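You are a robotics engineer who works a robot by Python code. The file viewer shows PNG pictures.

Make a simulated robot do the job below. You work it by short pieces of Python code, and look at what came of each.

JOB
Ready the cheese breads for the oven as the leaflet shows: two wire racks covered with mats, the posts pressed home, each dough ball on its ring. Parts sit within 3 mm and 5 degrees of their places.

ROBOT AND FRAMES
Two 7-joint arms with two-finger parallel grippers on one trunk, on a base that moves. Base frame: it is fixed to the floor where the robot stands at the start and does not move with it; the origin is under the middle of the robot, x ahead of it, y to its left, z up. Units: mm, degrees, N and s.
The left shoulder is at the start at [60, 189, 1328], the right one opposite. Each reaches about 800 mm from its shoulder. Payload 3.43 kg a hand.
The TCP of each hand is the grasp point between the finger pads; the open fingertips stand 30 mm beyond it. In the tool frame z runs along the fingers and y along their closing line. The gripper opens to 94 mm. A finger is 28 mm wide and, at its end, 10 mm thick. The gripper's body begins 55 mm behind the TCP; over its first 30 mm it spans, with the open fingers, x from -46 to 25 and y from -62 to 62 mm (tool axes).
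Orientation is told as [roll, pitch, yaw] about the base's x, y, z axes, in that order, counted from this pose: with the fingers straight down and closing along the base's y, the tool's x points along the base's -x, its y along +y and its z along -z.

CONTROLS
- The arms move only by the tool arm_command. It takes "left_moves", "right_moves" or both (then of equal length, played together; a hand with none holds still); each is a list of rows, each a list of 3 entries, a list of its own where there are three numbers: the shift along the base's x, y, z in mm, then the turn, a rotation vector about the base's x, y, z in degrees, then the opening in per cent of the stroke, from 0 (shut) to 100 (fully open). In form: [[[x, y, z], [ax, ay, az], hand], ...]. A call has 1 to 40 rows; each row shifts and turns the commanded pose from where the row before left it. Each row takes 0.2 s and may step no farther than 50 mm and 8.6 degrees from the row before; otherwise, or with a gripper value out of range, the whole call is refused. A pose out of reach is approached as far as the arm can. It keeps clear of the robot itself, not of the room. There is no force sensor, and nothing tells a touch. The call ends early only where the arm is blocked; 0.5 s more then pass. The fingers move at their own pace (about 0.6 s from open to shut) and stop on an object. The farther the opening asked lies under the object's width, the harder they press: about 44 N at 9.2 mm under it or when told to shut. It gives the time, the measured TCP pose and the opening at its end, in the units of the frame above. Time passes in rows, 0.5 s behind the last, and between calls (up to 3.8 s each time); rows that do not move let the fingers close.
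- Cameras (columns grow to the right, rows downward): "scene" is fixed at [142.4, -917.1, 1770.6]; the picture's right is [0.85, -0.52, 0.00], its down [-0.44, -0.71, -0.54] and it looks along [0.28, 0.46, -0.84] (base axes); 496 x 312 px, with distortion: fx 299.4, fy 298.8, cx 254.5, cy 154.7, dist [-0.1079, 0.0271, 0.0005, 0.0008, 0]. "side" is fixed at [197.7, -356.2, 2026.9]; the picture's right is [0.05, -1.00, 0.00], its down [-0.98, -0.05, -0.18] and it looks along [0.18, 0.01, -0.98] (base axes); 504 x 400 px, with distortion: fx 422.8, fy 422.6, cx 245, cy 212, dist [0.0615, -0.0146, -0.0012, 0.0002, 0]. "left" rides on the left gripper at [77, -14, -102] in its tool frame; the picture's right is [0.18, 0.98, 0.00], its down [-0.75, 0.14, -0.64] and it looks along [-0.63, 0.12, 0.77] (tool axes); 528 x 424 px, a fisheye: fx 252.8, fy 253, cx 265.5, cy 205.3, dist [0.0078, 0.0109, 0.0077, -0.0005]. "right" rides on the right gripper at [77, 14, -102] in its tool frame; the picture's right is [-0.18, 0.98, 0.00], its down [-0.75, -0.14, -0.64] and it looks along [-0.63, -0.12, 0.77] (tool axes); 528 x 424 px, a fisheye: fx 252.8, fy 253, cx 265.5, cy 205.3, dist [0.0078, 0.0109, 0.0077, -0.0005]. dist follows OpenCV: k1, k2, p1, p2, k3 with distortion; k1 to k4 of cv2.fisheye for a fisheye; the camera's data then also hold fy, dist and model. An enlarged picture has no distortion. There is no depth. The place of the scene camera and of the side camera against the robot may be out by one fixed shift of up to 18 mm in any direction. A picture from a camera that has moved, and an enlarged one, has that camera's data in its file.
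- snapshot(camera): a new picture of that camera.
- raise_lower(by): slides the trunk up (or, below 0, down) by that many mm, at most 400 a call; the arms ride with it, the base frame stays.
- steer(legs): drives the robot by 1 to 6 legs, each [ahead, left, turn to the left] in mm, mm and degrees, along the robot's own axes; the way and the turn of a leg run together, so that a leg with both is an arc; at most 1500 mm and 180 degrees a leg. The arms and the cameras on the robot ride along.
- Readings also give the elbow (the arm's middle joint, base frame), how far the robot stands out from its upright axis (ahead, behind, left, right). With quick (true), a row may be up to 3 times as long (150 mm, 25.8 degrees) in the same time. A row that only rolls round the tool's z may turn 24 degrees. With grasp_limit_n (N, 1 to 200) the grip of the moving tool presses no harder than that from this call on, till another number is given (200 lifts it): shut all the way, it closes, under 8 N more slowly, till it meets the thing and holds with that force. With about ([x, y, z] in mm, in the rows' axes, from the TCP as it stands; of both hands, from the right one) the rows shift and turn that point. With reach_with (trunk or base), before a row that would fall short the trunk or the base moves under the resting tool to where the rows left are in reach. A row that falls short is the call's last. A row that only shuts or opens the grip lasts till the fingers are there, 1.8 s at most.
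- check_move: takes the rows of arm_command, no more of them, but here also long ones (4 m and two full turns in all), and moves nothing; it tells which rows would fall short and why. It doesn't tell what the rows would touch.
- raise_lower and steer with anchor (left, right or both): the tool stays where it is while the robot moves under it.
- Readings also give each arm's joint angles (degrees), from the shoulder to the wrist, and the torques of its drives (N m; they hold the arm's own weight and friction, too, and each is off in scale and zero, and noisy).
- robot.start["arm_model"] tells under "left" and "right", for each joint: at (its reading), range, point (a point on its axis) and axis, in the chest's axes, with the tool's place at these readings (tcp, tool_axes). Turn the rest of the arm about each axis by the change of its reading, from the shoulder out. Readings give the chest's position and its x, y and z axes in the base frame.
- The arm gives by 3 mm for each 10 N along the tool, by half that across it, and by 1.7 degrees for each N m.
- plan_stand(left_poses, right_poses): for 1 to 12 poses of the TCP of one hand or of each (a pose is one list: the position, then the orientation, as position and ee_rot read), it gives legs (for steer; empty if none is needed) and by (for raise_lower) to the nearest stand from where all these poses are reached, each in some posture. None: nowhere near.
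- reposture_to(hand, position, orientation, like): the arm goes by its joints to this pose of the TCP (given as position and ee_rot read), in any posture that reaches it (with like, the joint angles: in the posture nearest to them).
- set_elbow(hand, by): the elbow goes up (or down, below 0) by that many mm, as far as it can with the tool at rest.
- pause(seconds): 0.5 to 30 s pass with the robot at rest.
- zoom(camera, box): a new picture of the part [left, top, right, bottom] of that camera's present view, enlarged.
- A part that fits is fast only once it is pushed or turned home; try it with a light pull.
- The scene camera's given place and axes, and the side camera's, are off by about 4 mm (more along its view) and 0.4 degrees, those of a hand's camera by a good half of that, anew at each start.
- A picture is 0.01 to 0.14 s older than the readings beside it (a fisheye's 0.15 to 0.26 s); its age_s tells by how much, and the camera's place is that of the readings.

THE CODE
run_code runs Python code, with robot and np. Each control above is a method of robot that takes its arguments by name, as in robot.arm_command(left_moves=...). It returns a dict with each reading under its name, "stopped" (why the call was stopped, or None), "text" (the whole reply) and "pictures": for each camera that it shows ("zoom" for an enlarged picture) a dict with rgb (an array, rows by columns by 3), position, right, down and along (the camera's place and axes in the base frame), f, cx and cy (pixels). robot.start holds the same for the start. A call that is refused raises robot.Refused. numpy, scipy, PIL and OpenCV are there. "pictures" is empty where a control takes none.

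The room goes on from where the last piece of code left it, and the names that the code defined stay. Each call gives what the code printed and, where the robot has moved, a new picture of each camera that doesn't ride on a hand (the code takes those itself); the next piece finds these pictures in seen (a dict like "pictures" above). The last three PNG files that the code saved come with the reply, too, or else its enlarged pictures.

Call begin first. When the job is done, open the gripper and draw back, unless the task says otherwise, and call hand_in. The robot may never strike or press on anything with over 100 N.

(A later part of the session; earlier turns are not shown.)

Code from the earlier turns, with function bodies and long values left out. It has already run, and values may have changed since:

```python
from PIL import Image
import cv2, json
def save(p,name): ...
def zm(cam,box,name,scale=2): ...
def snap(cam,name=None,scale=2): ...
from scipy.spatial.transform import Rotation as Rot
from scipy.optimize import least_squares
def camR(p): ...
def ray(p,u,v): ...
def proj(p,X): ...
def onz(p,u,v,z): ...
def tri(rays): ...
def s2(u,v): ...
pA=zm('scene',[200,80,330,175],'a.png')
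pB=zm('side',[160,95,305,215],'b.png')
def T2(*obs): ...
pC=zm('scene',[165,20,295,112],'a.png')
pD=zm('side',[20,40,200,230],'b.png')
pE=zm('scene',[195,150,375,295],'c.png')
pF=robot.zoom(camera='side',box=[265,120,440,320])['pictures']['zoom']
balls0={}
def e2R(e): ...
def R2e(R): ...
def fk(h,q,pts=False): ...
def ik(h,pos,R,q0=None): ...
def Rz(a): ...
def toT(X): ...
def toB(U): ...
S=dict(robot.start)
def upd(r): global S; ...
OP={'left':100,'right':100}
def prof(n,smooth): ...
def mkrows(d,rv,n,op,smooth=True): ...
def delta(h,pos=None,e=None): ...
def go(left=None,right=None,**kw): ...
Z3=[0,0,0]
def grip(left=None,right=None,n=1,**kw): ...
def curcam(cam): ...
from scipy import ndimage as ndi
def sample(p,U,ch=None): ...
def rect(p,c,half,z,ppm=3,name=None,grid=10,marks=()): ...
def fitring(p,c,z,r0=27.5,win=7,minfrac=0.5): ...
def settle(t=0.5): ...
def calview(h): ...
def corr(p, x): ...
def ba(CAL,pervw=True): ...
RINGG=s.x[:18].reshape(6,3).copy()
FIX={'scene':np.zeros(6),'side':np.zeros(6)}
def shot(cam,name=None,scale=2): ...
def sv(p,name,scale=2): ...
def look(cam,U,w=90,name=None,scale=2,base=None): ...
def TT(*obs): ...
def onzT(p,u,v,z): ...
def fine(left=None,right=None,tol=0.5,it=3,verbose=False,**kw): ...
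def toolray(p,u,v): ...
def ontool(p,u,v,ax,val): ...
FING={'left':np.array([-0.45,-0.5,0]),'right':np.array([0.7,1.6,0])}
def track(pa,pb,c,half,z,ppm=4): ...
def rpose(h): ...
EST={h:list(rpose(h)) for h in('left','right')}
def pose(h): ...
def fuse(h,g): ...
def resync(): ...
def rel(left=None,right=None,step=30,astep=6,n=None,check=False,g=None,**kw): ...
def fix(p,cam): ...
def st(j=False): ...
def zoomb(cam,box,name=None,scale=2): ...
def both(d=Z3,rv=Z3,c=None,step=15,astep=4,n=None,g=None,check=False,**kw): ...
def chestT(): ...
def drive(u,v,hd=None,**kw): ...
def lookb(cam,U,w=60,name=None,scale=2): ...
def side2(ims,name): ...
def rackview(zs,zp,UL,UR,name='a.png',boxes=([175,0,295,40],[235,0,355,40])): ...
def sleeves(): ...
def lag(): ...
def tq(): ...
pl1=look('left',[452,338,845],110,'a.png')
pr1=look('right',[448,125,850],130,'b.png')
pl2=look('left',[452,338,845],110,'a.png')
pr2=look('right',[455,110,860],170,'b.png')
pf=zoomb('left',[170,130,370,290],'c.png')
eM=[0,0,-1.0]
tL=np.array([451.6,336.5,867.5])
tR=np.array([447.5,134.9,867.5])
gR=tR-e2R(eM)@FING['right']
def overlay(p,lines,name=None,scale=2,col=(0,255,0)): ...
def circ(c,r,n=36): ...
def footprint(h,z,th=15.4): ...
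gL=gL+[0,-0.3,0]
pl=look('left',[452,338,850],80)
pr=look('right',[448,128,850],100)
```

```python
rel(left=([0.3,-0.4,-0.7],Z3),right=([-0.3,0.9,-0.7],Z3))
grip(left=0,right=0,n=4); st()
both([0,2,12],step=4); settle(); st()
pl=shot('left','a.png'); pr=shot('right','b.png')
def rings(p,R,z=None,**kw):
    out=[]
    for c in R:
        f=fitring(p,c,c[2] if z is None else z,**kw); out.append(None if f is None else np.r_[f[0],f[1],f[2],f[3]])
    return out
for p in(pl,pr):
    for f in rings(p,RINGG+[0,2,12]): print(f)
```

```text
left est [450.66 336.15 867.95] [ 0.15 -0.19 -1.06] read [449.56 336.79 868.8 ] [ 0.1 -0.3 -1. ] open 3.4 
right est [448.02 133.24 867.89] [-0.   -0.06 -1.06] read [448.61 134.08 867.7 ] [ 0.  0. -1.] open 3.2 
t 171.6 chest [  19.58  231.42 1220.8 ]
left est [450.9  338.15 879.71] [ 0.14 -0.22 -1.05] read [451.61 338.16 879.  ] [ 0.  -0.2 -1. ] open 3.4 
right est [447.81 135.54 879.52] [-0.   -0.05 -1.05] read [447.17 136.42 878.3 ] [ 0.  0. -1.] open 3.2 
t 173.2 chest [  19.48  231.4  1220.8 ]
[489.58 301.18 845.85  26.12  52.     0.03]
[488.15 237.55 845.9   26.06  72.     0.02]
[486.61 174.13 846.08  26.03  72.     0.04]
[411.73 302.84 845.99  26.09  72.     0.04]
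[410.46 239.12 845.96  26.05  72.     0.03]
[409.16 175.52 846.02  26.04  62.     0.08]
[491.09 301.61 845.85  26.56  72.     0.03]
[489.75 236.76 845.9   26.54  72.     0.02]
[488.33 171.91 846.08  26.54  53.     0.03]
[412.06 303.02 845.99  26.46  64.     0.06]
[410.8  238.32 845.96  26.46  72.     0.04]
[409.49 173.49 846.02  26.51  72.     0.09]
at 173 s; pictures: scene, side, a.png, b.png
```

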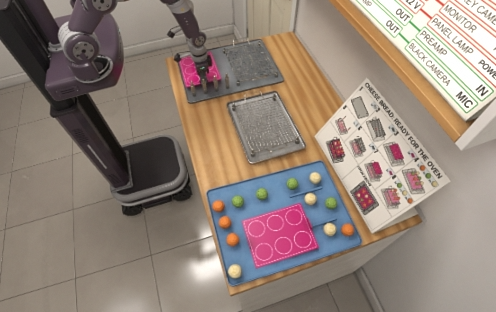

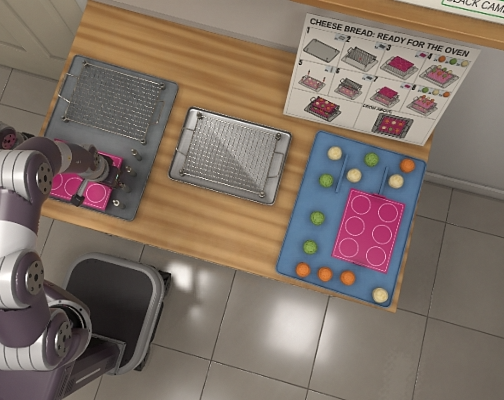

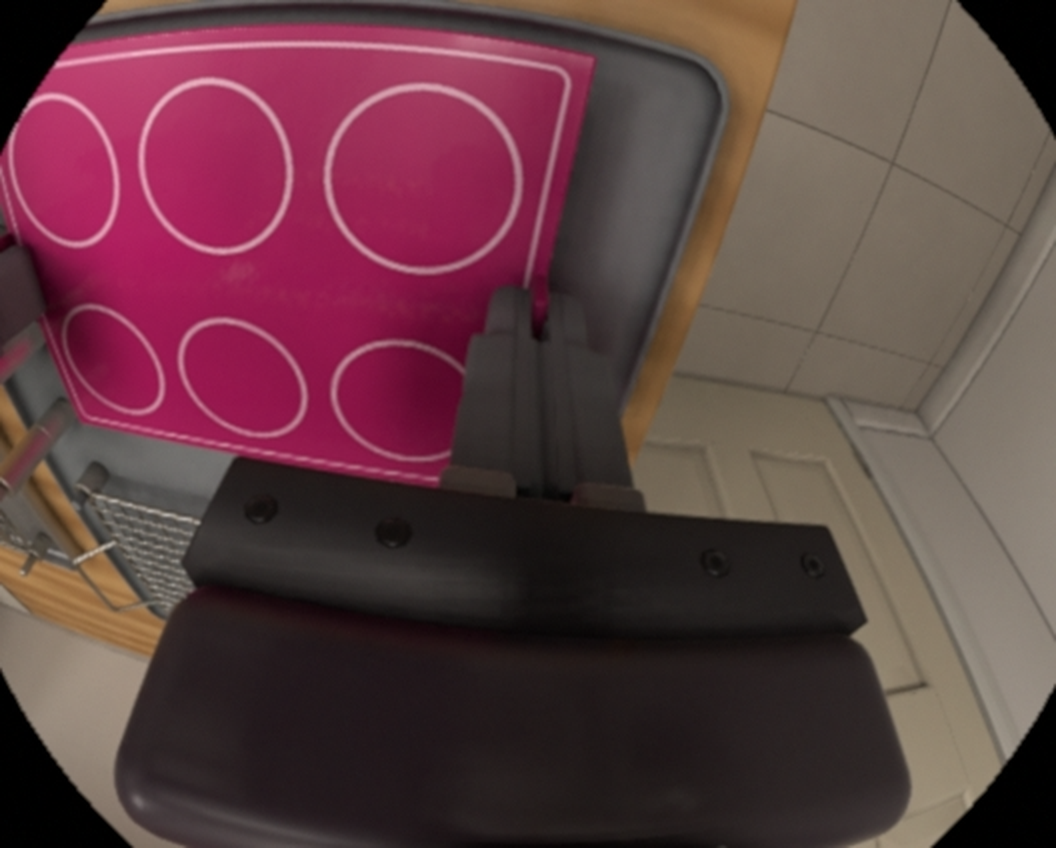

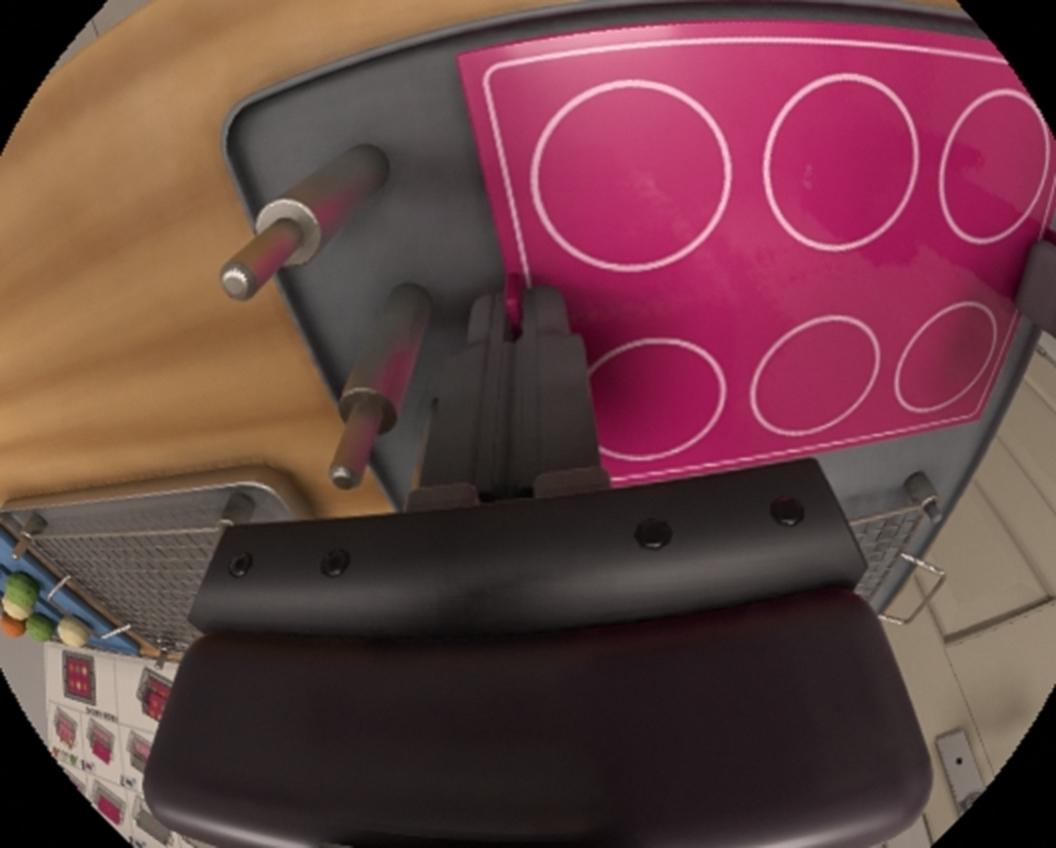

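```python
MODEL=np.array([[u,v,0.] for u in(39,-39) for v in(64,0,-64)])
def matpose(p,c,yaw,flat=False,minfrac=0.5,win=7):
    x=np.r_[c,0,0,yaw]
    for it in range(2):
        R=Rot.from_euler('xyz',x[3:],degrees=True); W=R.apply(MODEL)+x[:3]; idx=[];uv=[]
        for i,w in enumerate(W):
            f=fitring(p,w,w[2],r0=26.3,minfrac=minfrac,win=win)
            if f is not None and f[3]<0.35 and abs(f[1]-26.3)<1.6: idx.append(i); uv.append(proj(p,toB(f[0]))[0])
        if len(idx)<2: return None,idx
        def f(x):
            W=Rot.from_euler('xyz',x[3:],degrees=True).apply(MODEL[idx])+x[:3]
            return np.r_[(proj(p,toB(W))-np.array(uv)).ravel()/0.15,(x[2]-c[2])/(0.01 if flat else 5),x[3:5]/(0.001 if flat else 3)]
        s=least_squares(f,x); x=s.x
    return x,idx
cm=(pose('left')[0]+pose('right')[0])/2+[0,0,-33.7]
print(matpose(pl,cm,-1),matpose(pr,cm,-1))
both([0,8,85],step=12); both([60,0,0],[0,0,1.1]); st()
drive(43,-160); st()
cm=(pose('left')[0]+pose('right')[0])/2
both([622-cm[0],-159.5-cm[1],-40],check=True)
both([622-cm[0],-159.5-cm[1],-40]); settle(); st(True)
pl=shot('left','a.png'); pr=shot('right','b.png')
cm=(pose('left')[0]+pose('right')[0])/2+[0,0,-33.7]
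print(cm,matpose(pl,cm,0),matpose(pr,cm,0))
```

```text
(array([449.6 , 237.97, 845.39,   0.07,   0.02,  -1.15]), [0, 1, 2, 3, 4, 5]) (array([449.3 , 236.46, 847.61,  -0.01,   0.03,  -1.13]), [0, 1, 2, 3, 4, 5])
left est [509.25 346.06 963.93] [-0.04 -0.23  0.01] read [509.43 346.27 964.5 ] [-0.1 -0.2 -0. ] open 3.4 
right est [509.68 143.79 963.98] [0.1  0.09 0.04] read [509.61 144.01 964.3 ] [ 0.2  0.2 -0. ] open 3.1 
t 176.9 chest [  19.36  231.48 1220.8 ]
left est [532.46 -50.38 964.11] [-0.07 -0.16  0.02] read [531.66 -50.63 964.2 ] [-0.1 -0.1 -0. ] open 3.4 
right est [ 533.78 -252.17  963.64] [0.15 0.14 0.03] read [ 533.78 -251.94  963.2 ] [ 0.2  0.2 -0. ] open 3.2 
t 180.3 chest [  43.42 -164.91 1220.9 ]
every row is in reach
left est [620.31 -58.88 924.51] [-0.09 -0.18 -0.04] read [619.5  -59.22 924.6 ] [-0.1 -0.1 -0.1] open 3.4 ('q', [-9.2, 66.7, 5.4, 63.3, -0.1, 44.3, 9.1])
right est [ 621.57 -260.44  923.27] [0.13 0.17 0.02] read [ 620.72 -260.63  922.6 ] [ 0.1  0.2 -0. ] open 3.2 ('q', [-10.2, 62.4, 16.9, 53.6, -0.1, 47.0, 10.3])
t 182.8 chest [  44.96 -165.39 1220.6 ]
[ 620.94 -159.66  890.19] (array([ 620.34, -159.45,  889.87,   -0.17,    0.01,   -0.09]), [0, 1, 2, 3, 4, 5]) (array([ 620.51, -158.66,  891.92,    0.  ,    0.25,   -0.11]), [0, 1, 2, 3, 4, 5])
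at 183 s; pictures: scene, side, a.png, b.png
```

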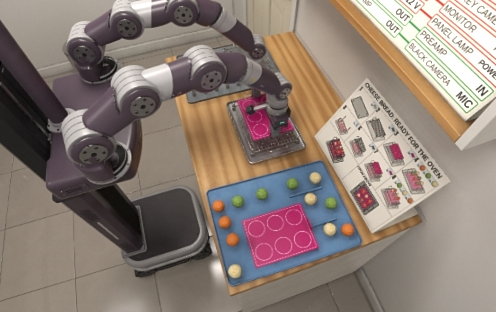

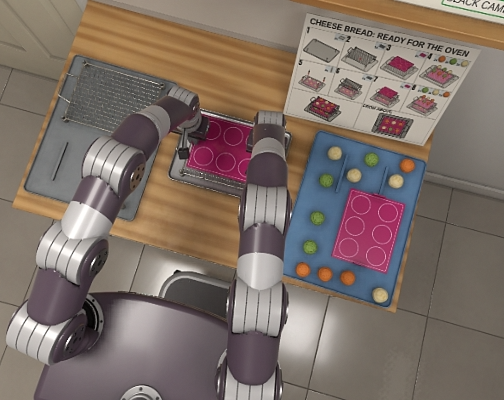

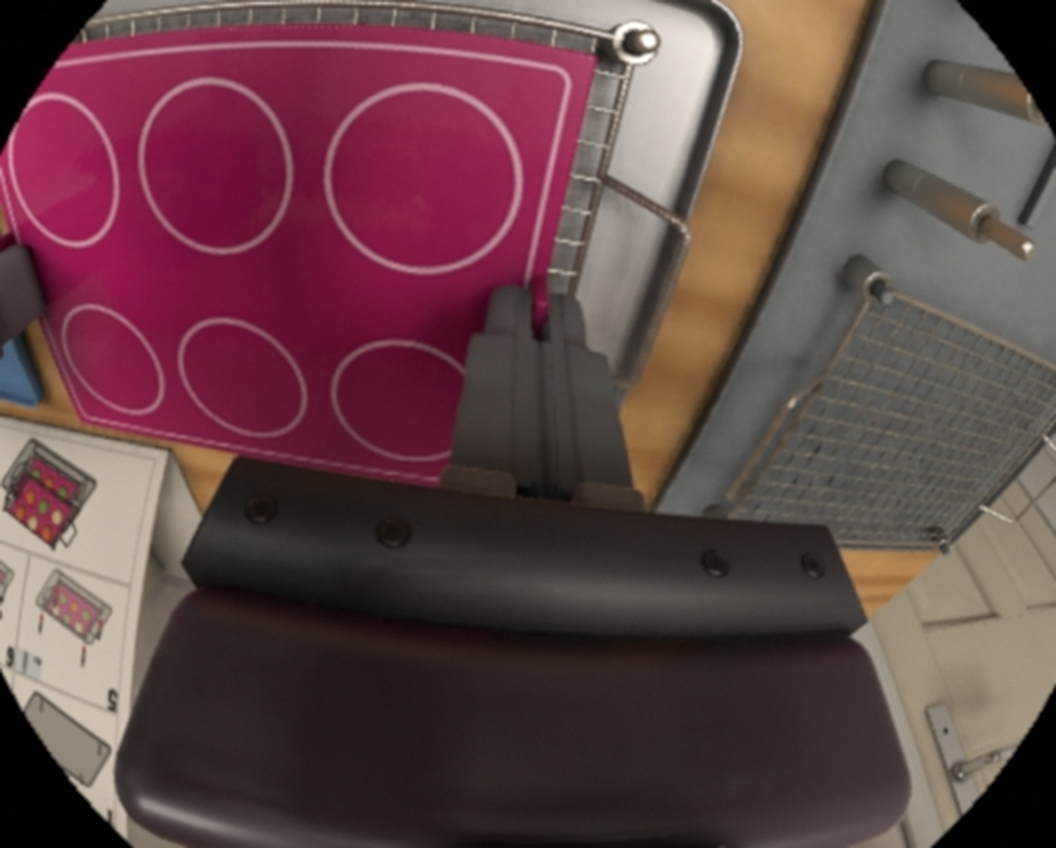

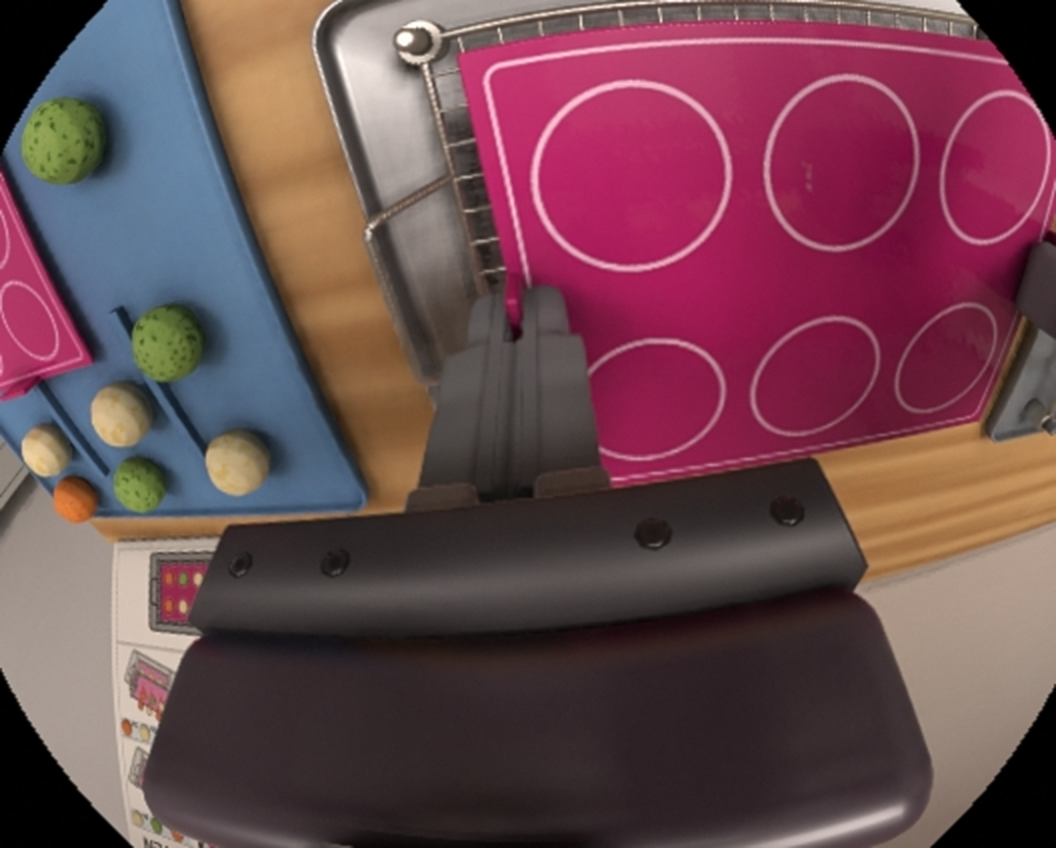

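```python
both([1,0,-39],step=8); settle(); st()
cm=(pose('left')[0]+pose('right')[0])/2+[0,0,-33.7]
pl=shot('left'); pr=shot('right')
ml,_=matpose(pl,cm,0); mr,_=matpose(pr,cm,0); print(cm,ml,mr)
def cornerview(ml,mr,dz,name='a.png',boxes=([220,0,440,100],[90,0,310,100])):
    ims=[]
    for h,m,sg,b in(('left',ml,1,boxes[0]),('right',mr,-1,boxes[1])):
        p=zoomb(h,b); U=m[:3]+Rz(m[5])@np.array([-90,120*sg,0]); print(h,'expected sleeve',U)
        ims.append(rect(p,U[:2]+[6,-6*sg],20,m[2]+dz,ppm=14,grid=2*2,marks=[(U[0],U[1],8),(U[0],U[1],0)]))
    side2(ims,name)
cornerview(ml,mr,843-cm[2])
```

```text
left est [621.76 -58.91 884.95] [-0.04 -0.14 -0.02] read [622.18 -58.83 884.4 ] [-0.  -0.1  0. ] open 3.4 
right est [ 622.62 -260.78  883.83] [0.11 0.19 0.01] read [ 622.65 -261.02  883.4 ] [ 0.1  0.2 -0. ] open 3.2 
t 184.7 chest [  45.08 -165.46 1220.6 ]
[ 622.19 -159.84  850.69] [ 620.81 -159.02  850.41   -0.13    0.02   -0.2 ] [ 620.89 -158.94  852.18    0.01    0.2     0.03]
left expected sleeve [531.24 -38.7  850.41]
right expected sleeve [ 530.96 -279.    852.18]
at 185 s; pictures: scene, side, a.png
```

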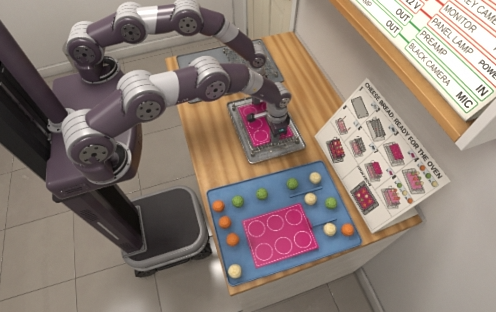

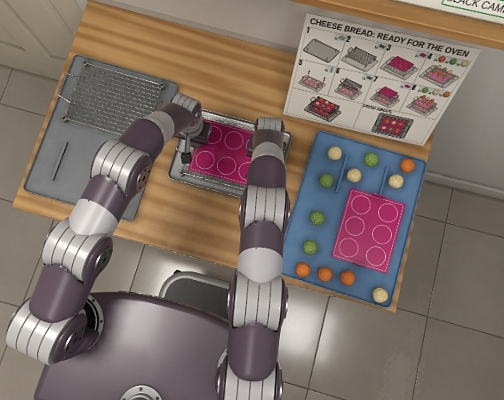

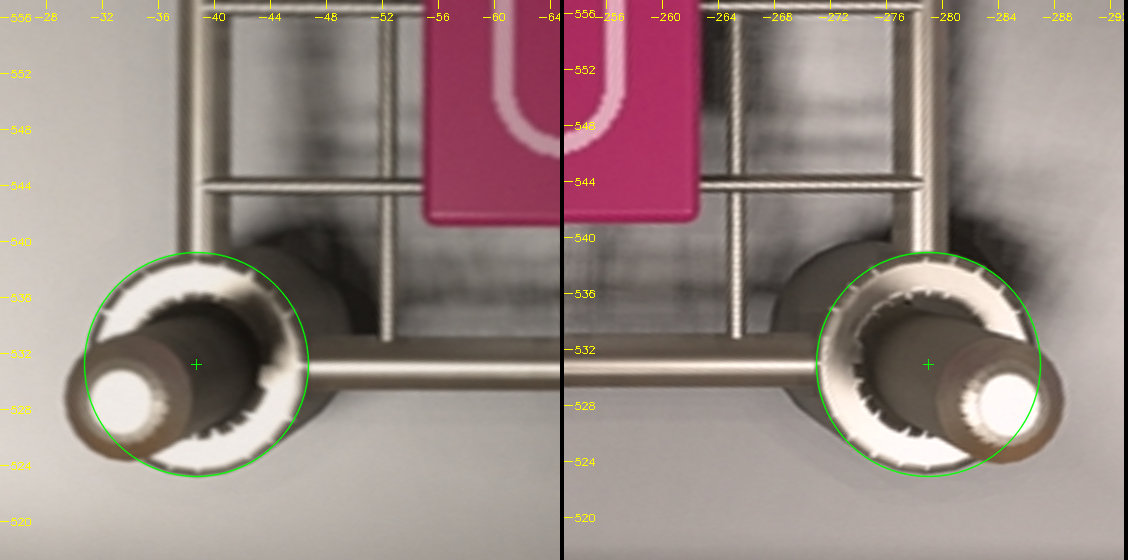

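```python
print(tq())
for dz in [-3,-1.5,-1.5,-1.5,-1.5]:
    both([0,0,dz],step=3,g=0); l=lag(); print(dz,round((pose('left')[0][2]+pose('right')[0][2])/2-33.7,1),l,tq())
    if l['left'][2]+l['right'][2]>2.0: break
```

```text
[[-20.97, -8.97, -4.12], [-16.48, -12.96, -3.21]]
-3 847.7 {'left': array([ 0.1,  0.9, -0.3]), 'right': array([0.6, 1. , 1. ])} [[-21.32, -9.24, -4.3], [-16.7, -12.69, -3.01]]
-1.5 846.2 {'left': array([-1.1,  1.2, -0.2]), 'right': array([-0.3,  1.3,  2.5])} [[-20.5, -8.96, -4.26], [-16.48, -12.6, -3.13]]
at 187 s; pictures: scene, side
```

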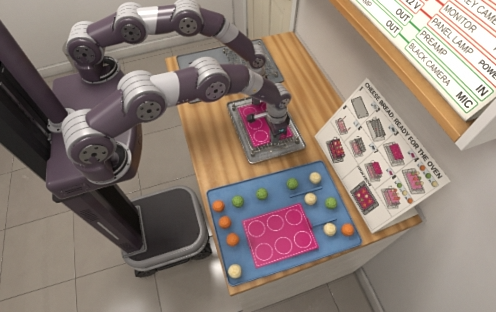

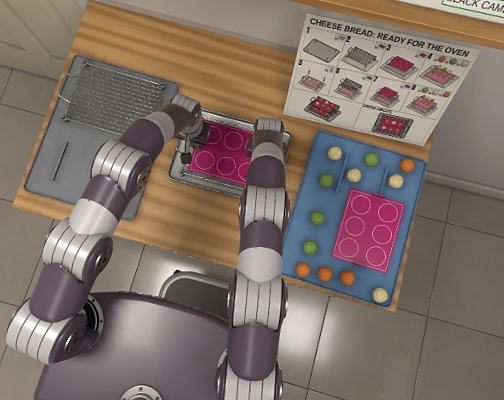

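```python
def tsum(h): return float(np.sum(S[h+'_joint torques'][1:4]))
t0={h:tsum(h) for h in EST}
for dz in [-1.5]*4:
    both([0,0,dz],step=3,g=0); l=lag(); dt={h:round(tsum(h)-t0[h],1) for h in EST}; print(dz,round((pose('left')[0][2]+pose('right')[0][2])/2-33.7,1),l,dt)
    if min(dt.values())>2.0: break
```

```text
-1.5 844.7 {'left': array([0.3, 1.1, 0.1]), 'right': array([-0.4,  1.3,  1.8])} {'left': 0.2, 'right': 1.2}
-1.5 843.2 {'left': array([0.4, 1. , 1.5]), 'right': array([-0.4,  1.2,  3.2])} {'left': 2.9, 'right': 5.2}
at 188 s; pictures: scene, side
```

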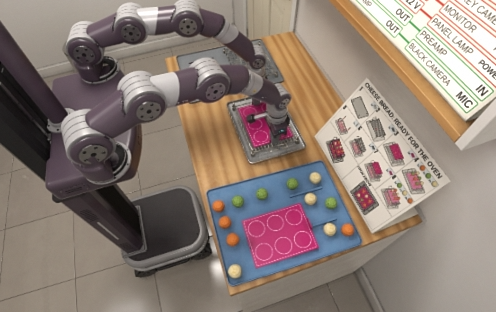

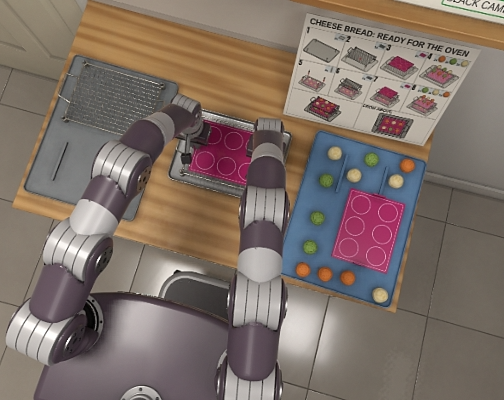

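```python
both([0,0,1],g=0)
grip(left=17,right=17,n=3); both([0,0,30],step=8); settle(); st()
pl=shot('left'); pr=shot('right')
ml,_=matpose(pl,[621,-159,845.5],0); mr,_=matpose(pr,[621,-159,845.5],0); print(ml,mr)
cornerview(ml,mr,-2.5)
```

```text
left est [621.5  -58.15 908.83] [-0.02 -0.17 -0.01] read [621.26 -57.91 909.  ] [-0.  -0.1  0. ] open 16.3 
right est [ 623.01 -260.71  907.87] [0.11 0.19 0.  ] read [ 623.49 -260.63  908.2 ] [ 0.1  0.2 -0. ] open 16.1 
t 191.8 chest [  44.97 -164.98 1220.9 ]
[ 622.42 -160.54  846.33   -0.07   -0.08   -0.08] [ 620.87 -159.05  845.62    0.01    0.11   -0.02]
left expected sleeve [532.58 -40.42 846.33]
right expected sleeve [ 530.82 -279.01  845.62]
at 192 s; pictures: scene, side, a.png
```

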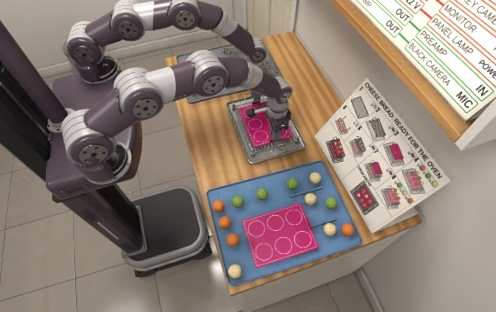

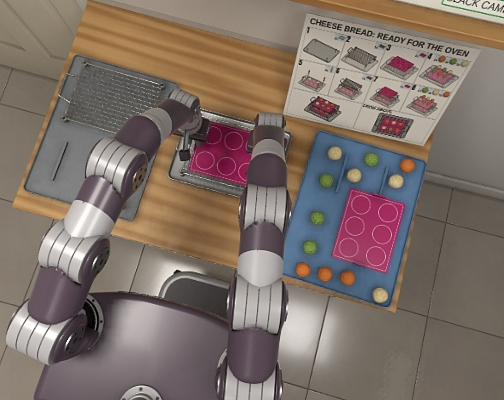

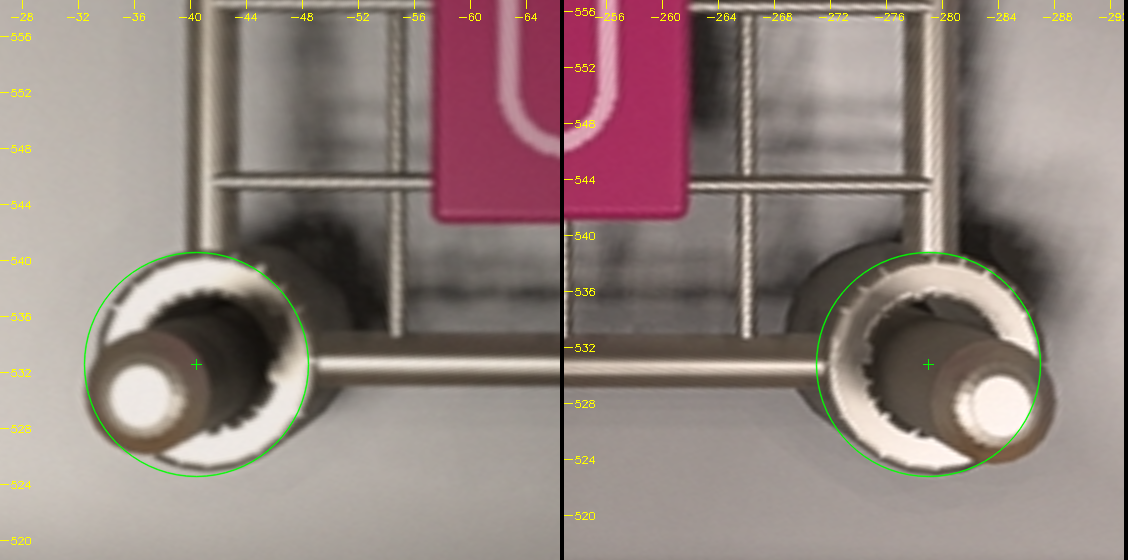

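```python
both([0,0,60],step=20)
go(left=([420,90,1080],[0,0,0]),right=([480,-330,1010],[0,-15,0]))
drive(43,-370); OP['right']=100; grip(right=100,n=2); settle(); st()
pr1=shot('right','a.png')
pz=look('right',[510,-452,836],50,'b.png')
pz2=look('scene',[470,-452,836],40,'c.png')
```

```text
left est [ 421.11 -116.04 1081.7 ] [ 0.02 -0.08 -0.19] read [ 420.6  -116.12 1081.4 ] [ 0.1 -0.1 -0.2] open 16.3 
right est [ 479.83 -536.97 1011.62] [ -0.05 -15.1   -0.06] read [ 479.54 -537.65 1012.1 ] [ -0.  -15.   -0.1] open 94.2 
t 199.8 chest [  43.17 -370.75 1220.7 ]
at 200 s; pictures: scene, side, a.png, b.png, c.png
```

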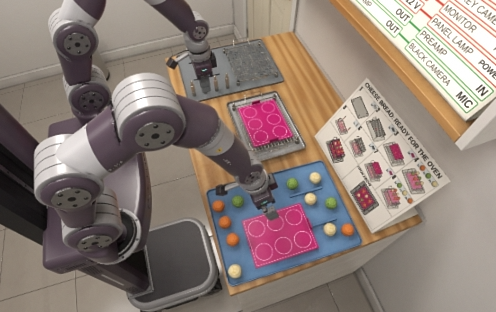

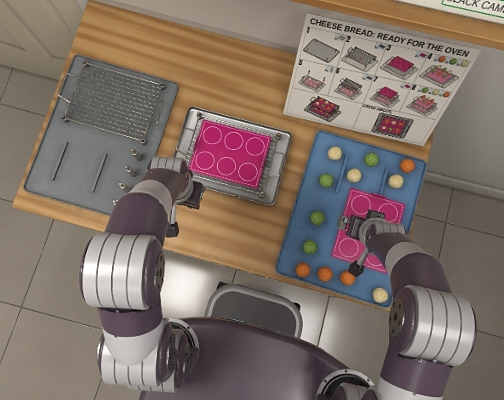

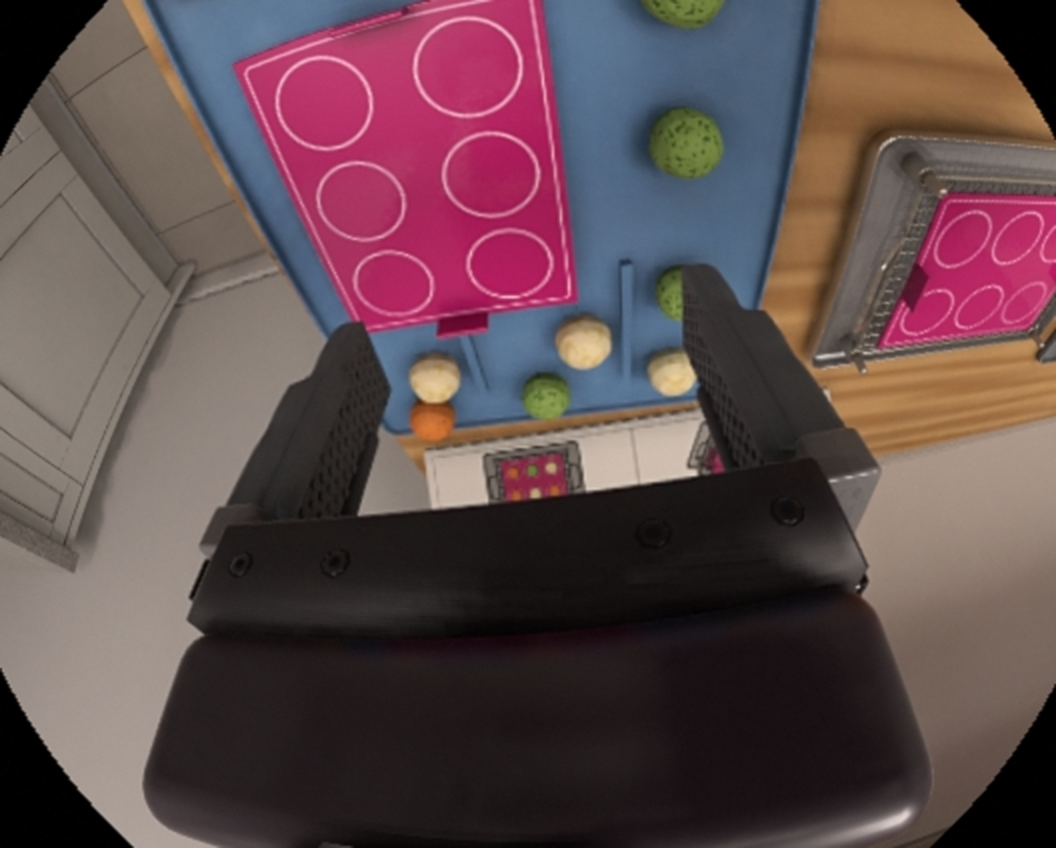

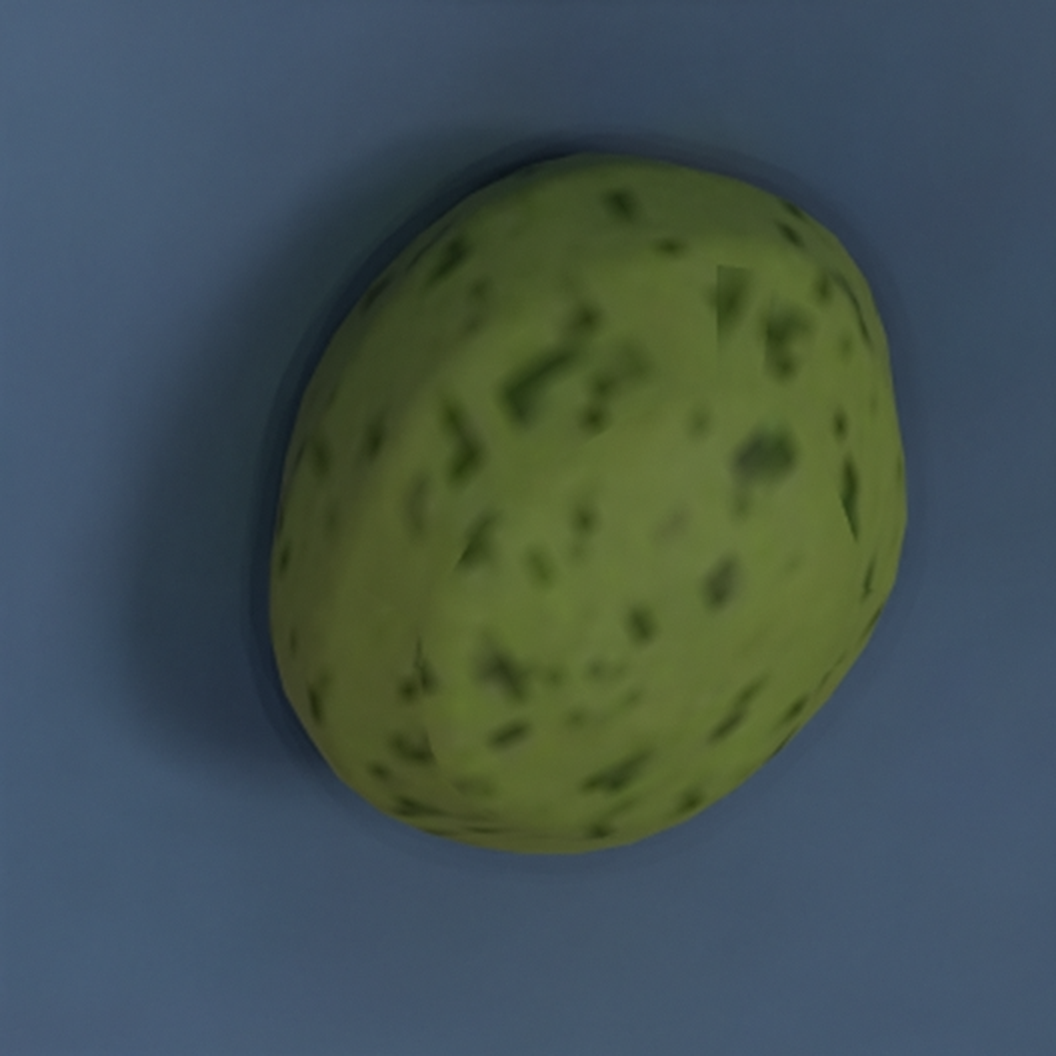

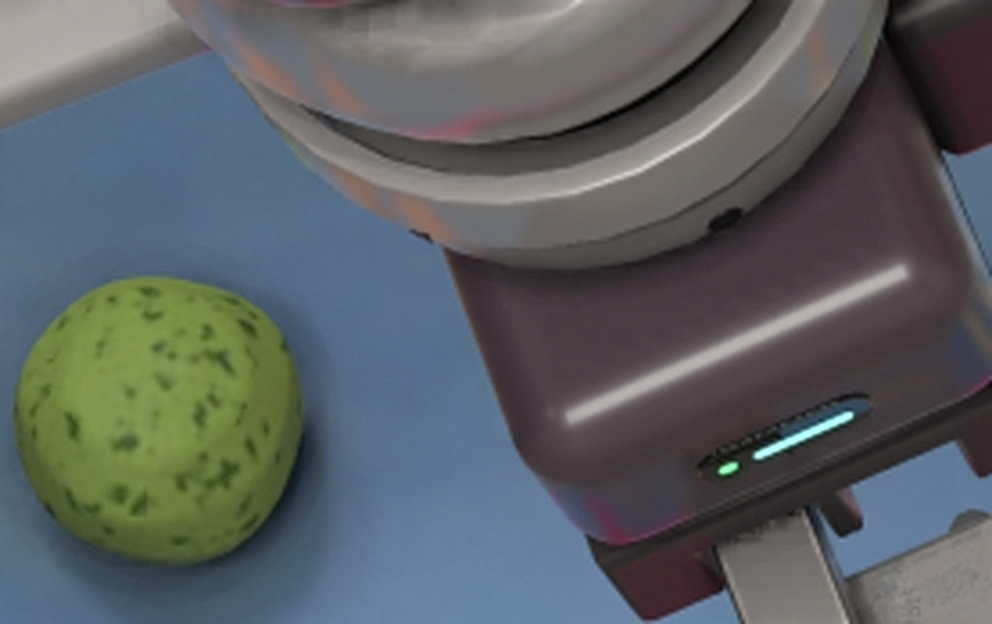

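```python
def ballfit(p,U,r0=19.5,dbg=False,thr=0.06,minn=28):
    o=np.array(p['position']); X=toB(U); d=X-o; D=np.linalg.norm(d); d/=D; al=np.arcsin(r0/D)
    im=p['rgb'].astype(np.float32); F=(im[...,1]-im[...,2])/(im[...,1]+im[...,2]+8)
    ang=np.radians(np.arange(0,360,5))
    for it,(lo,hi) in enumerate([(0.45,1.6),(0.75,1.25),(0.82,1.18)]):
        e1=np.cross(d,[0,0,1.] if abs(d[2])<0.9 else [1.,0,0]); e1/=np.linalg.norm(e1); e2=np.cross(d,e1)
        aa=np.linspace(lo*al,hi*al,90)
        dirs=(np.cos(aa)[None,:,None]*d+np.sin(aa)[None,:,None]*(np.cos(ang)[:,None,None]*e1+np.sin(ang)[:,None,None]*e2))
        uv=proj(p,(o+200*dirs).reshape(-1,3))
        f=ndi.map_coordinates(F,[uv[:,1],uv[:,0]],order=1,mode='constant',cval=np.nan).reshape(len(ang),-1)
        E=[]
        for i in range(len(ang)):
            g=f[i]
            if not(np.nanmedian(g[:8])>thr): continue
            k=np.where(~(g>thr))[0]; k=[j for j in k if j>3 and j<len(g)-6 and np.all(g[j:j+5]<=thr)]
            if not k: continue
            k=k[0]
            outv=np.nanmin(g[k:k+12]); inv=np.nanmedian(g[max(k-16,0):max(k-4,1)])
            if not outv<-0.05: continue   # only edges against the blue or pink ground
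            mid=(outv+inv)/2; j=max(k-10,0)
            while j<len(g)-1 and g[j]>mid: j+=1
            E.append(dirs[i,j])
        if len(E)<minn: return None
        E=np.array(E)
        def res(x):
            dd=d+x[0]*e1+x[1]*e2; dd/=np.linalg.norm(dd); return (np.arccos(np.clip(E@dd,-1,1))-x[2])*D
        s=least_squares(res,[0,0,al],loss='soft_l1',f_scale=0.5)
        d=d+s.x[0]*e1+s.x[1]*e2; d/=np.linalg.norm(d); al=s.x[2]
    return dict(o=o,d=d,al=al,n=len(E),res=float(np.std(s.fun)),E=E)
def ballz(b,z): return toT(b['o']+b['d']*(z-b['o'][2])/b['d'][2])
BALL={k:toT(v)+[-3.5,3.5,0] for k,v in balls0.items() if k[0] in 'WGO'}
OBS={k:[] for k in BALL}
def ballviews(h='right'):
    settle(); p=shot(h); got=[]
    for k,U in BALL.items():
        u,v=proj(p,toB(U))[0]
        if not(25<u<500 and 18<v<230): continue
        b=ballfit(p,U)
        if b and b['n']>50 and b['res']<0.9: OBS[k].append(b); got.append(k)
    print(got)
ballviews()
for P,e in [([600,-470,980],[0,-15,0]),([640,-590,980],[0,-15,0]),([620,-680,980],[0,-15,0]),([500,-640,980],[0,-15,0]),([400,-640,980],[0,0,0]),([390,-540,980],[0,0,0]),([400,-440,980],[0,0,0]),([520,-400,980],[0,-15,0])]:
    go(right=(P,e)); ballviews()
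for k,L in OBS.items():
    if len(L)>=2:
        X,e=tri([(b['o'],b['d']) for b in L]); print(k,len(L),toT(X),np.round(e,1),'r',np.round([np.sin(b['al'])*np.linalg.norm(X-b['o']) for b in L],1))
    else: print(k,len(L))
```

```text
[]
[]
[]
[]
[]
[]
[]
[]
[]
W1 0
G1 0
W2 0
G2 0
W3 0
O1 0
G3 0
G4 0
O2 0
O3 0
O4 0
W4 0
at 216 s; pictures: scene, side
```

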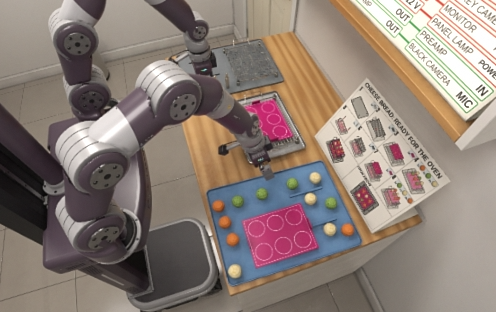

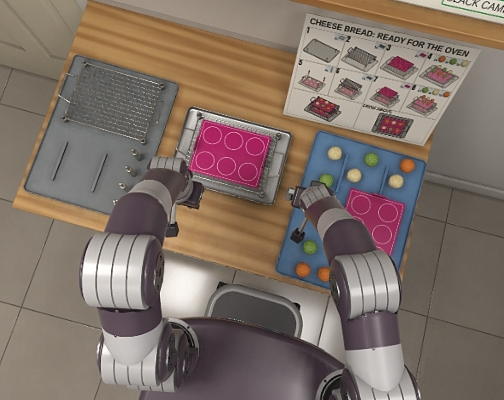

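```python
p=shot('right')
for k in ['G3','G1','W2','W1']:
    b=ballfit(p,BALL[k],minn=5); print(k,proj(p,toB(BALL[k])), None if b is None else (b['n'],b['res'],ballz(b,836)))
U=BALL['G3']
print(np.round(sample(p,np.array([U+[0,t,0] for t in range(10,34,2)])),0))
sv(p,'a.png')
```

```text
G3 [[200.67  70.66]] (35, 0.3959165577563628, array([ 507.16, -447.49,  836.  ]))
G1 [[235.51 156.06]] None
W2 [[189.33 185.55]] None
W1 [[247.82 198.8 ]] None
[[ 78.  99.  33.]
 [104. 124.  58.]
 [110. 130.  61.]
 [106. 123.  60.]
 [ 86. 102.  46.]
 [ 75.  89.  43.]
 [ 58.  70.  55.]
 [ 46.  60.  72.]
 [ 50.  67.  83.]
 [ 61.  80. 100.]
 [ 67.  88. 111.]
 [ 72.  93. 120.]]
at 216 s; pictures: a.png
```

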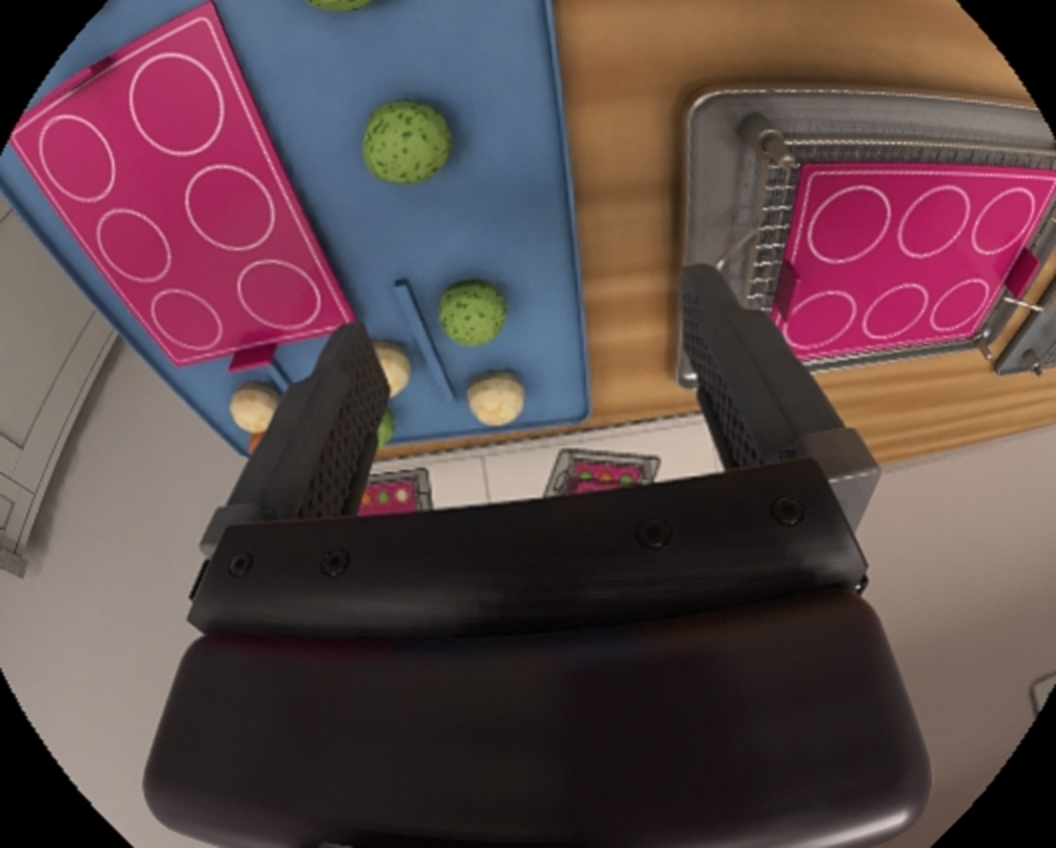

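```python
def ballfit(p,U,r0=20,thr=0.05,minn=28):
    o=np.array(p['position']); X=toB(U); d=X-o; D=np.linalg.norm(d); d/=D; al=np.arcsin(r0/D)
    im=p['rgb'].astype(np.float32); F=(im[...,1]-im[...,2])/(im[...,1]+im[...,2]+8)
    ang=np.radians(np.arange(0,360,5))
    for it in range(3):
        e1=np.cross(d,[0,0,1.] if abs(d[2])<0.9 else [1.,0,0]); e1/=np.linalg.norm(e1); e2=np.cross(d,e1)
        aa=np.linspace(0.4*al,1.7*al,105)
        dirs=(np.cos(aa)[None,:,None]*d+np.sin(aa)[None,:,None]*(np.cos(ang)[:,None,None]*e1+np.sin(ang)[:,None,None]*e2))
        uv=proj(p,(o+200*dirs).reshape(-1,3))
        f=ndi.map_coordinates(F,[uv[:,1],uv[:,0]],order=1,mode='constant',cval=np.nan).reshape(len(ang),-1)
        E=[]
        for i in range(len(ang)):
            g=f[i]
            if not(np.median(g[:8])>thr): continue
            k=[j for j in np.where(~(g>thr))[0] if 3<j<len(g)-6 and np.all(g[j:j+5]<=thr)]
            if not k: continue
            k=k[0]
            outv=np.nanmin(g[k:k+16]); inv=np.nanmedian(g[max(k-20,0):max(k-8,1)])
            if not outv<-0.035: continue
            mid=(max(outv,-inv)+inv)/2; j=max(k-14,0)
            while j<len(g)-1 and g[j]>mid: j+=1
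            if it>0 and abs(aa[j]-al)*D>3.5: continue
            E.append(dirs[i,j])
        if len(E)<minn: return None
        E=np.array(E)
        def res(x):
            dd=d+x[0]*e1+x[1]*e2; dd/=np.linalg.norm(dd); return (np.arccos(np.clip(E@dd,-1,1))-x[2])*D
        s=least_squares(res,[0,0,al],loss='soft_l1',f_scale=0.5)
        d=d+s.x[0]*e1+s.x[1]*e2; d/=np.linalg.norm(d); al=s.x[2]
    return dict(o=o,d=d,al=al,n=len(E),res=float(np.std(s.fun)),E=E,r=np.sin(al)*D)
for k in ['G3','G1','W2','W1']:
    b=ballfit(p,BALL[k],minn=5); print(k,None if b is None else (b['n'],b['res'],ballz(b,836),b['r']))
ballviews()
for P,e in [([600,-470,980],[0,-15,0]),([640,-590,980],[0,-15,0]),([620,-680,980],[0,-15,0]),([500,-640,980],[0,-15,0]),([400,-640,980],[0,0,0]),([390,-540,980],[0,0,0]),([400,-440,980],[0,0,0])]:
    go(right=(P,e)); ballviews()
for k,L in OBS.items():
    if len(L)>=2:
        X,e=tri([(b['o'],b['d']) for b in L]); print(k,len(L),toT(X),np.round(e,1),'r',np.round([np.sin(b['al'])*np.linalg.norm(X-b['o']) for b in L],1))
    else: print(k,len(L))
```

```text
G3 (72, 0.43949387596190476, array([ 507.11, -447.53,  836.  ]), np.float64(19.91473172213171))
G1 (72, 0.3480744302600329, array([ 620.33, -445.87,  836.  ]), np.float64(19.9670678392045))
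W2 (39, 0.2782010542175973, array([ 655.95, -519.82,  836.  ]), np.float64(19.682756664560937))
W1 (72, 0.5725186285192277, array([ 706.47, -451.52,  836.  ]), np.float64(20.193742964268324))
['W1', 'G1', 'G3']
['W1', 'G1', 'W2', 'G2', 'W3']
['W1', 'G1', 'W2', 'G2', 'W3', 'O1']
['W1', 'G1', 'W2', 'G2', 'W3', 'O1']
['G1', 'W3', 'G3']
['G3', 'G4', 'O2', 'O3', 'O4', 'W4']
['G4', 'O2', 'O3', 'O4', 'W4']
['G3', 'G4', 'O2', 'O3', 'O4', 'W4']
W1 4 [ 703.4  -450.4   838.64] [0.5 0.6 0.4 0.6] r [19.9 20.2 20.4 20. ]
G1 5 [ 618.52 -445.11  838.5 ] [0.4 0.7 0.7 0.6 0.8] r [19.7 20.  20.1 19.7 19.5]
W2 3 [ 653.63 -518.46  838.47] [0.3 0.7 0.6] r [20.2 20.7 20.3]
G2 3 [ 713.4  -555.94  837.69] [0.5 1.  0.5] r [19.9 20.1 19.7]
W3 4 [ 667.42 -637.01  838.91] [0.6 1.2 0.5 0.2] r [20.1 20.4 20.5 20.1]
O1 2 [ 717.67 -657.88  842.28] [0.1 0.1] r [19.5 19.2]
G3 4 [ 506.14 -447.11  837.37] [0.4 1.  0.4 1. ] r [20.  19.8 19.6 19.8]
G4 3 [ 419.61 -447.06  837.76] [0.8 0.6 0.3] r [19.8 20.  19.8]
O2 3 [ 353.93 -442.35  837.91] [1.1 0.7 0.5] r [19.5 19.7 19.7]
O3 3 [ 358.39 -503.39  838.38] [0.9 0.6 0.4] r [19.6 19.6 19.6]
O4 3 [ 364.96 -565.35  838.44] [0.8 0.5 0.4] r [19.6 19.6 19.4]
W4 3 [ 342.88 -658.72  839.37] [0.6 0.3 0.4] r [20.3 20.2 20.1]
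at 230 s; pictures: scene, side
```

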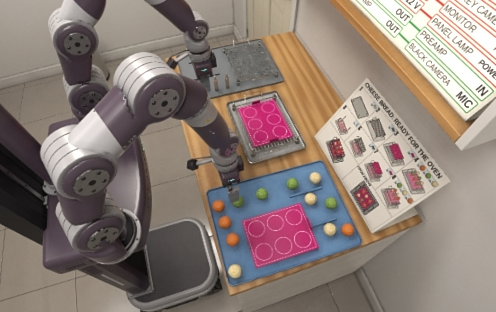

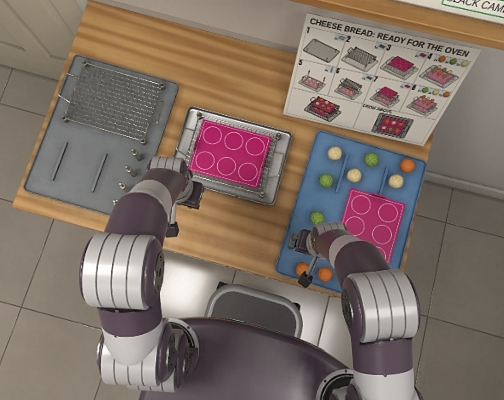

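```python
for k,L in OBS.items():
    BALL[k]=np.mean([ballz(b,838.3) for b in L],0)
pts=[]
for k,U in BALL.items():
    for p_,cam in((pE,'scene'),(pF,'side')):
        b=ballfit(p_,toT(balls0[k]))
        if b and b['n']>50: pts.append((cam,p_,U,proj(p_,b['o']+1000*b['d'])[0]))
for U,a,b in [([531.6,-39.4,860],(291,157),(160,497)),([711.6,-39.4,860],(558,90),(279,114)),([711.3,-279.3,860],(709,372),(808,252)),([531.2,-279.3,860],(414,457),(702,643))]:
    pts+=[('scene',pA,np.array(U),np.array(s2(*a))),('side',pB,np.array(U),np.array(s2(*b)))]
for U,a,b in [([596.9,335.9,863.5],(460,185),(298,314)),([776.3,332.3,863.5],(694,137),(389,82)),([771,92.3,863.5],(806,344),(711,171)),([591.8,96.2,863.5],(553,401),(629,407)),([392.7,98,907],(247,419),(515,670))]:
    pts+=[('scene',pC,np.array(U),np.array(s2(*a))),('side',pD,np.array(U),np.array(s2(*b)))]
for cam in FIX:
    L=[x for x in pts if x[0]==cam]
    def f(x): return np.r_[np.concatenate([(proj(corr(p_,x),toB(U))[0]-uv)/p_['f']*1200 for _,p_,U,uv in L])/0.6,x[:3]/12,x[3:]/0.5]
    s=least_squares(f,np.zeros(6)); FIX[cam]=s.x; print(cam,len(L),s.x,np.std(s.fun[:-6])*0.6)
pFc=corr(pF,FIX['side'])
rect(pFc,(540,-560),(230,150),831,ppm=2.6,name='a.png',grid=20,marks=[(U[0],U[1],20) for U in BALL.values()])
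```

```text
scene 21 [-2.59  1.46 12.53  0.26  0.04  0.14] 0.6001242037118528
side 21 [-4.3   2.82  5.6  -0.13 -0.05 -0.02] 0.39737173411268123
at 230 s; pictures: a.png
```

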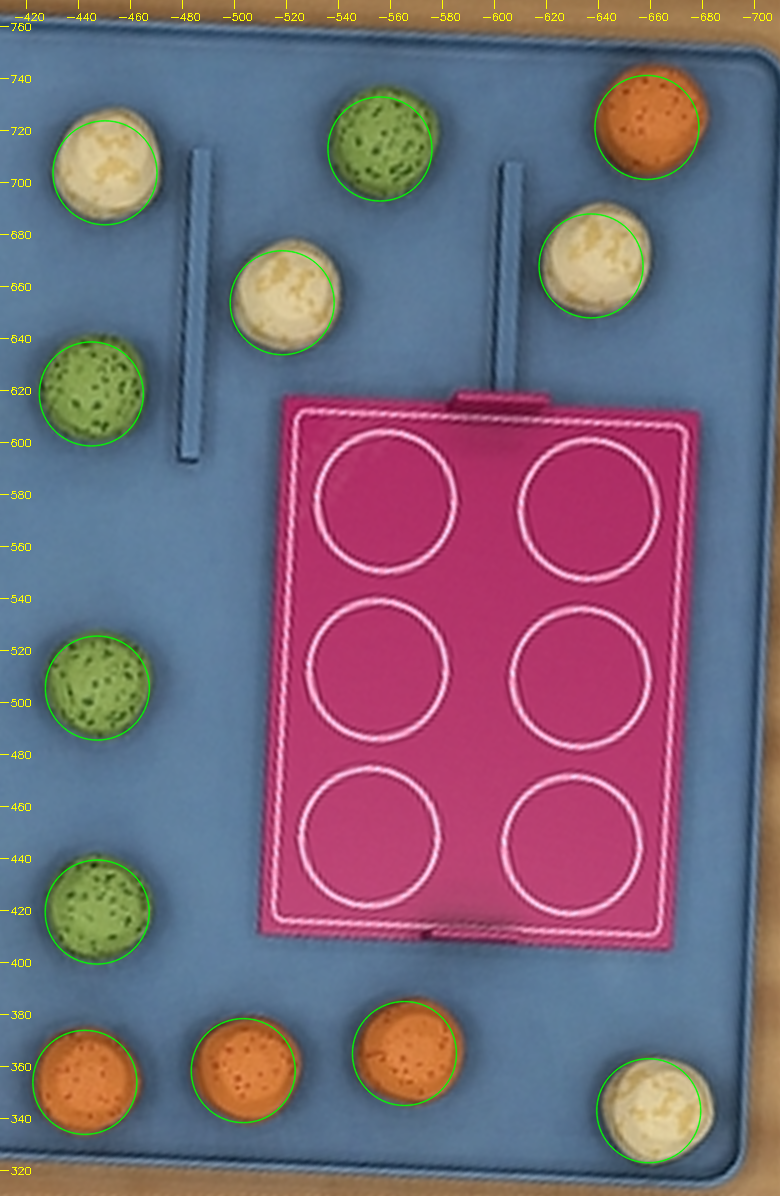

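```python
go(right=([400,-600,950],[0,0,0])); settle(); pa=look('right',[345,-680,830],110)
go(right=([400,-760,950],[0,0,0])); settle(); pb=look('right',[345,-680,830],110)
side2([rect(pa,(350,-675),40,830,ppm=7,grid=10),rect(pb,(350,-675),40,830,ppm=7,grid=10)],'a.png')
print(toT(pa['position']),toT(pb['position']))
go(right=([620,-560,950],[0,-15,0])); settle(); pa2=look('right',[620,-484,830],110)
go(right=([620,-410,950],[0,-15,0])); settle(); pb2=look('right',[620,-484,830],110)
side2([rect(pa2,(620,-484),40,830,ppm=7,grid=10),rect(pb2,(620,-484),40,830,ppm=7,grid=10)],'b.png')
print(toT(pa2['position']),toT(pb2['position']))
```

```text
[ 321.89 -583.97 1049.92] [ 323.66 -744.4  1050.15]
[ 519.66 -542.66 1026.77] [ 519.7  -394.03 1026.6 ]
at 240 s; pictures: scene, side, a.png, b.png
```

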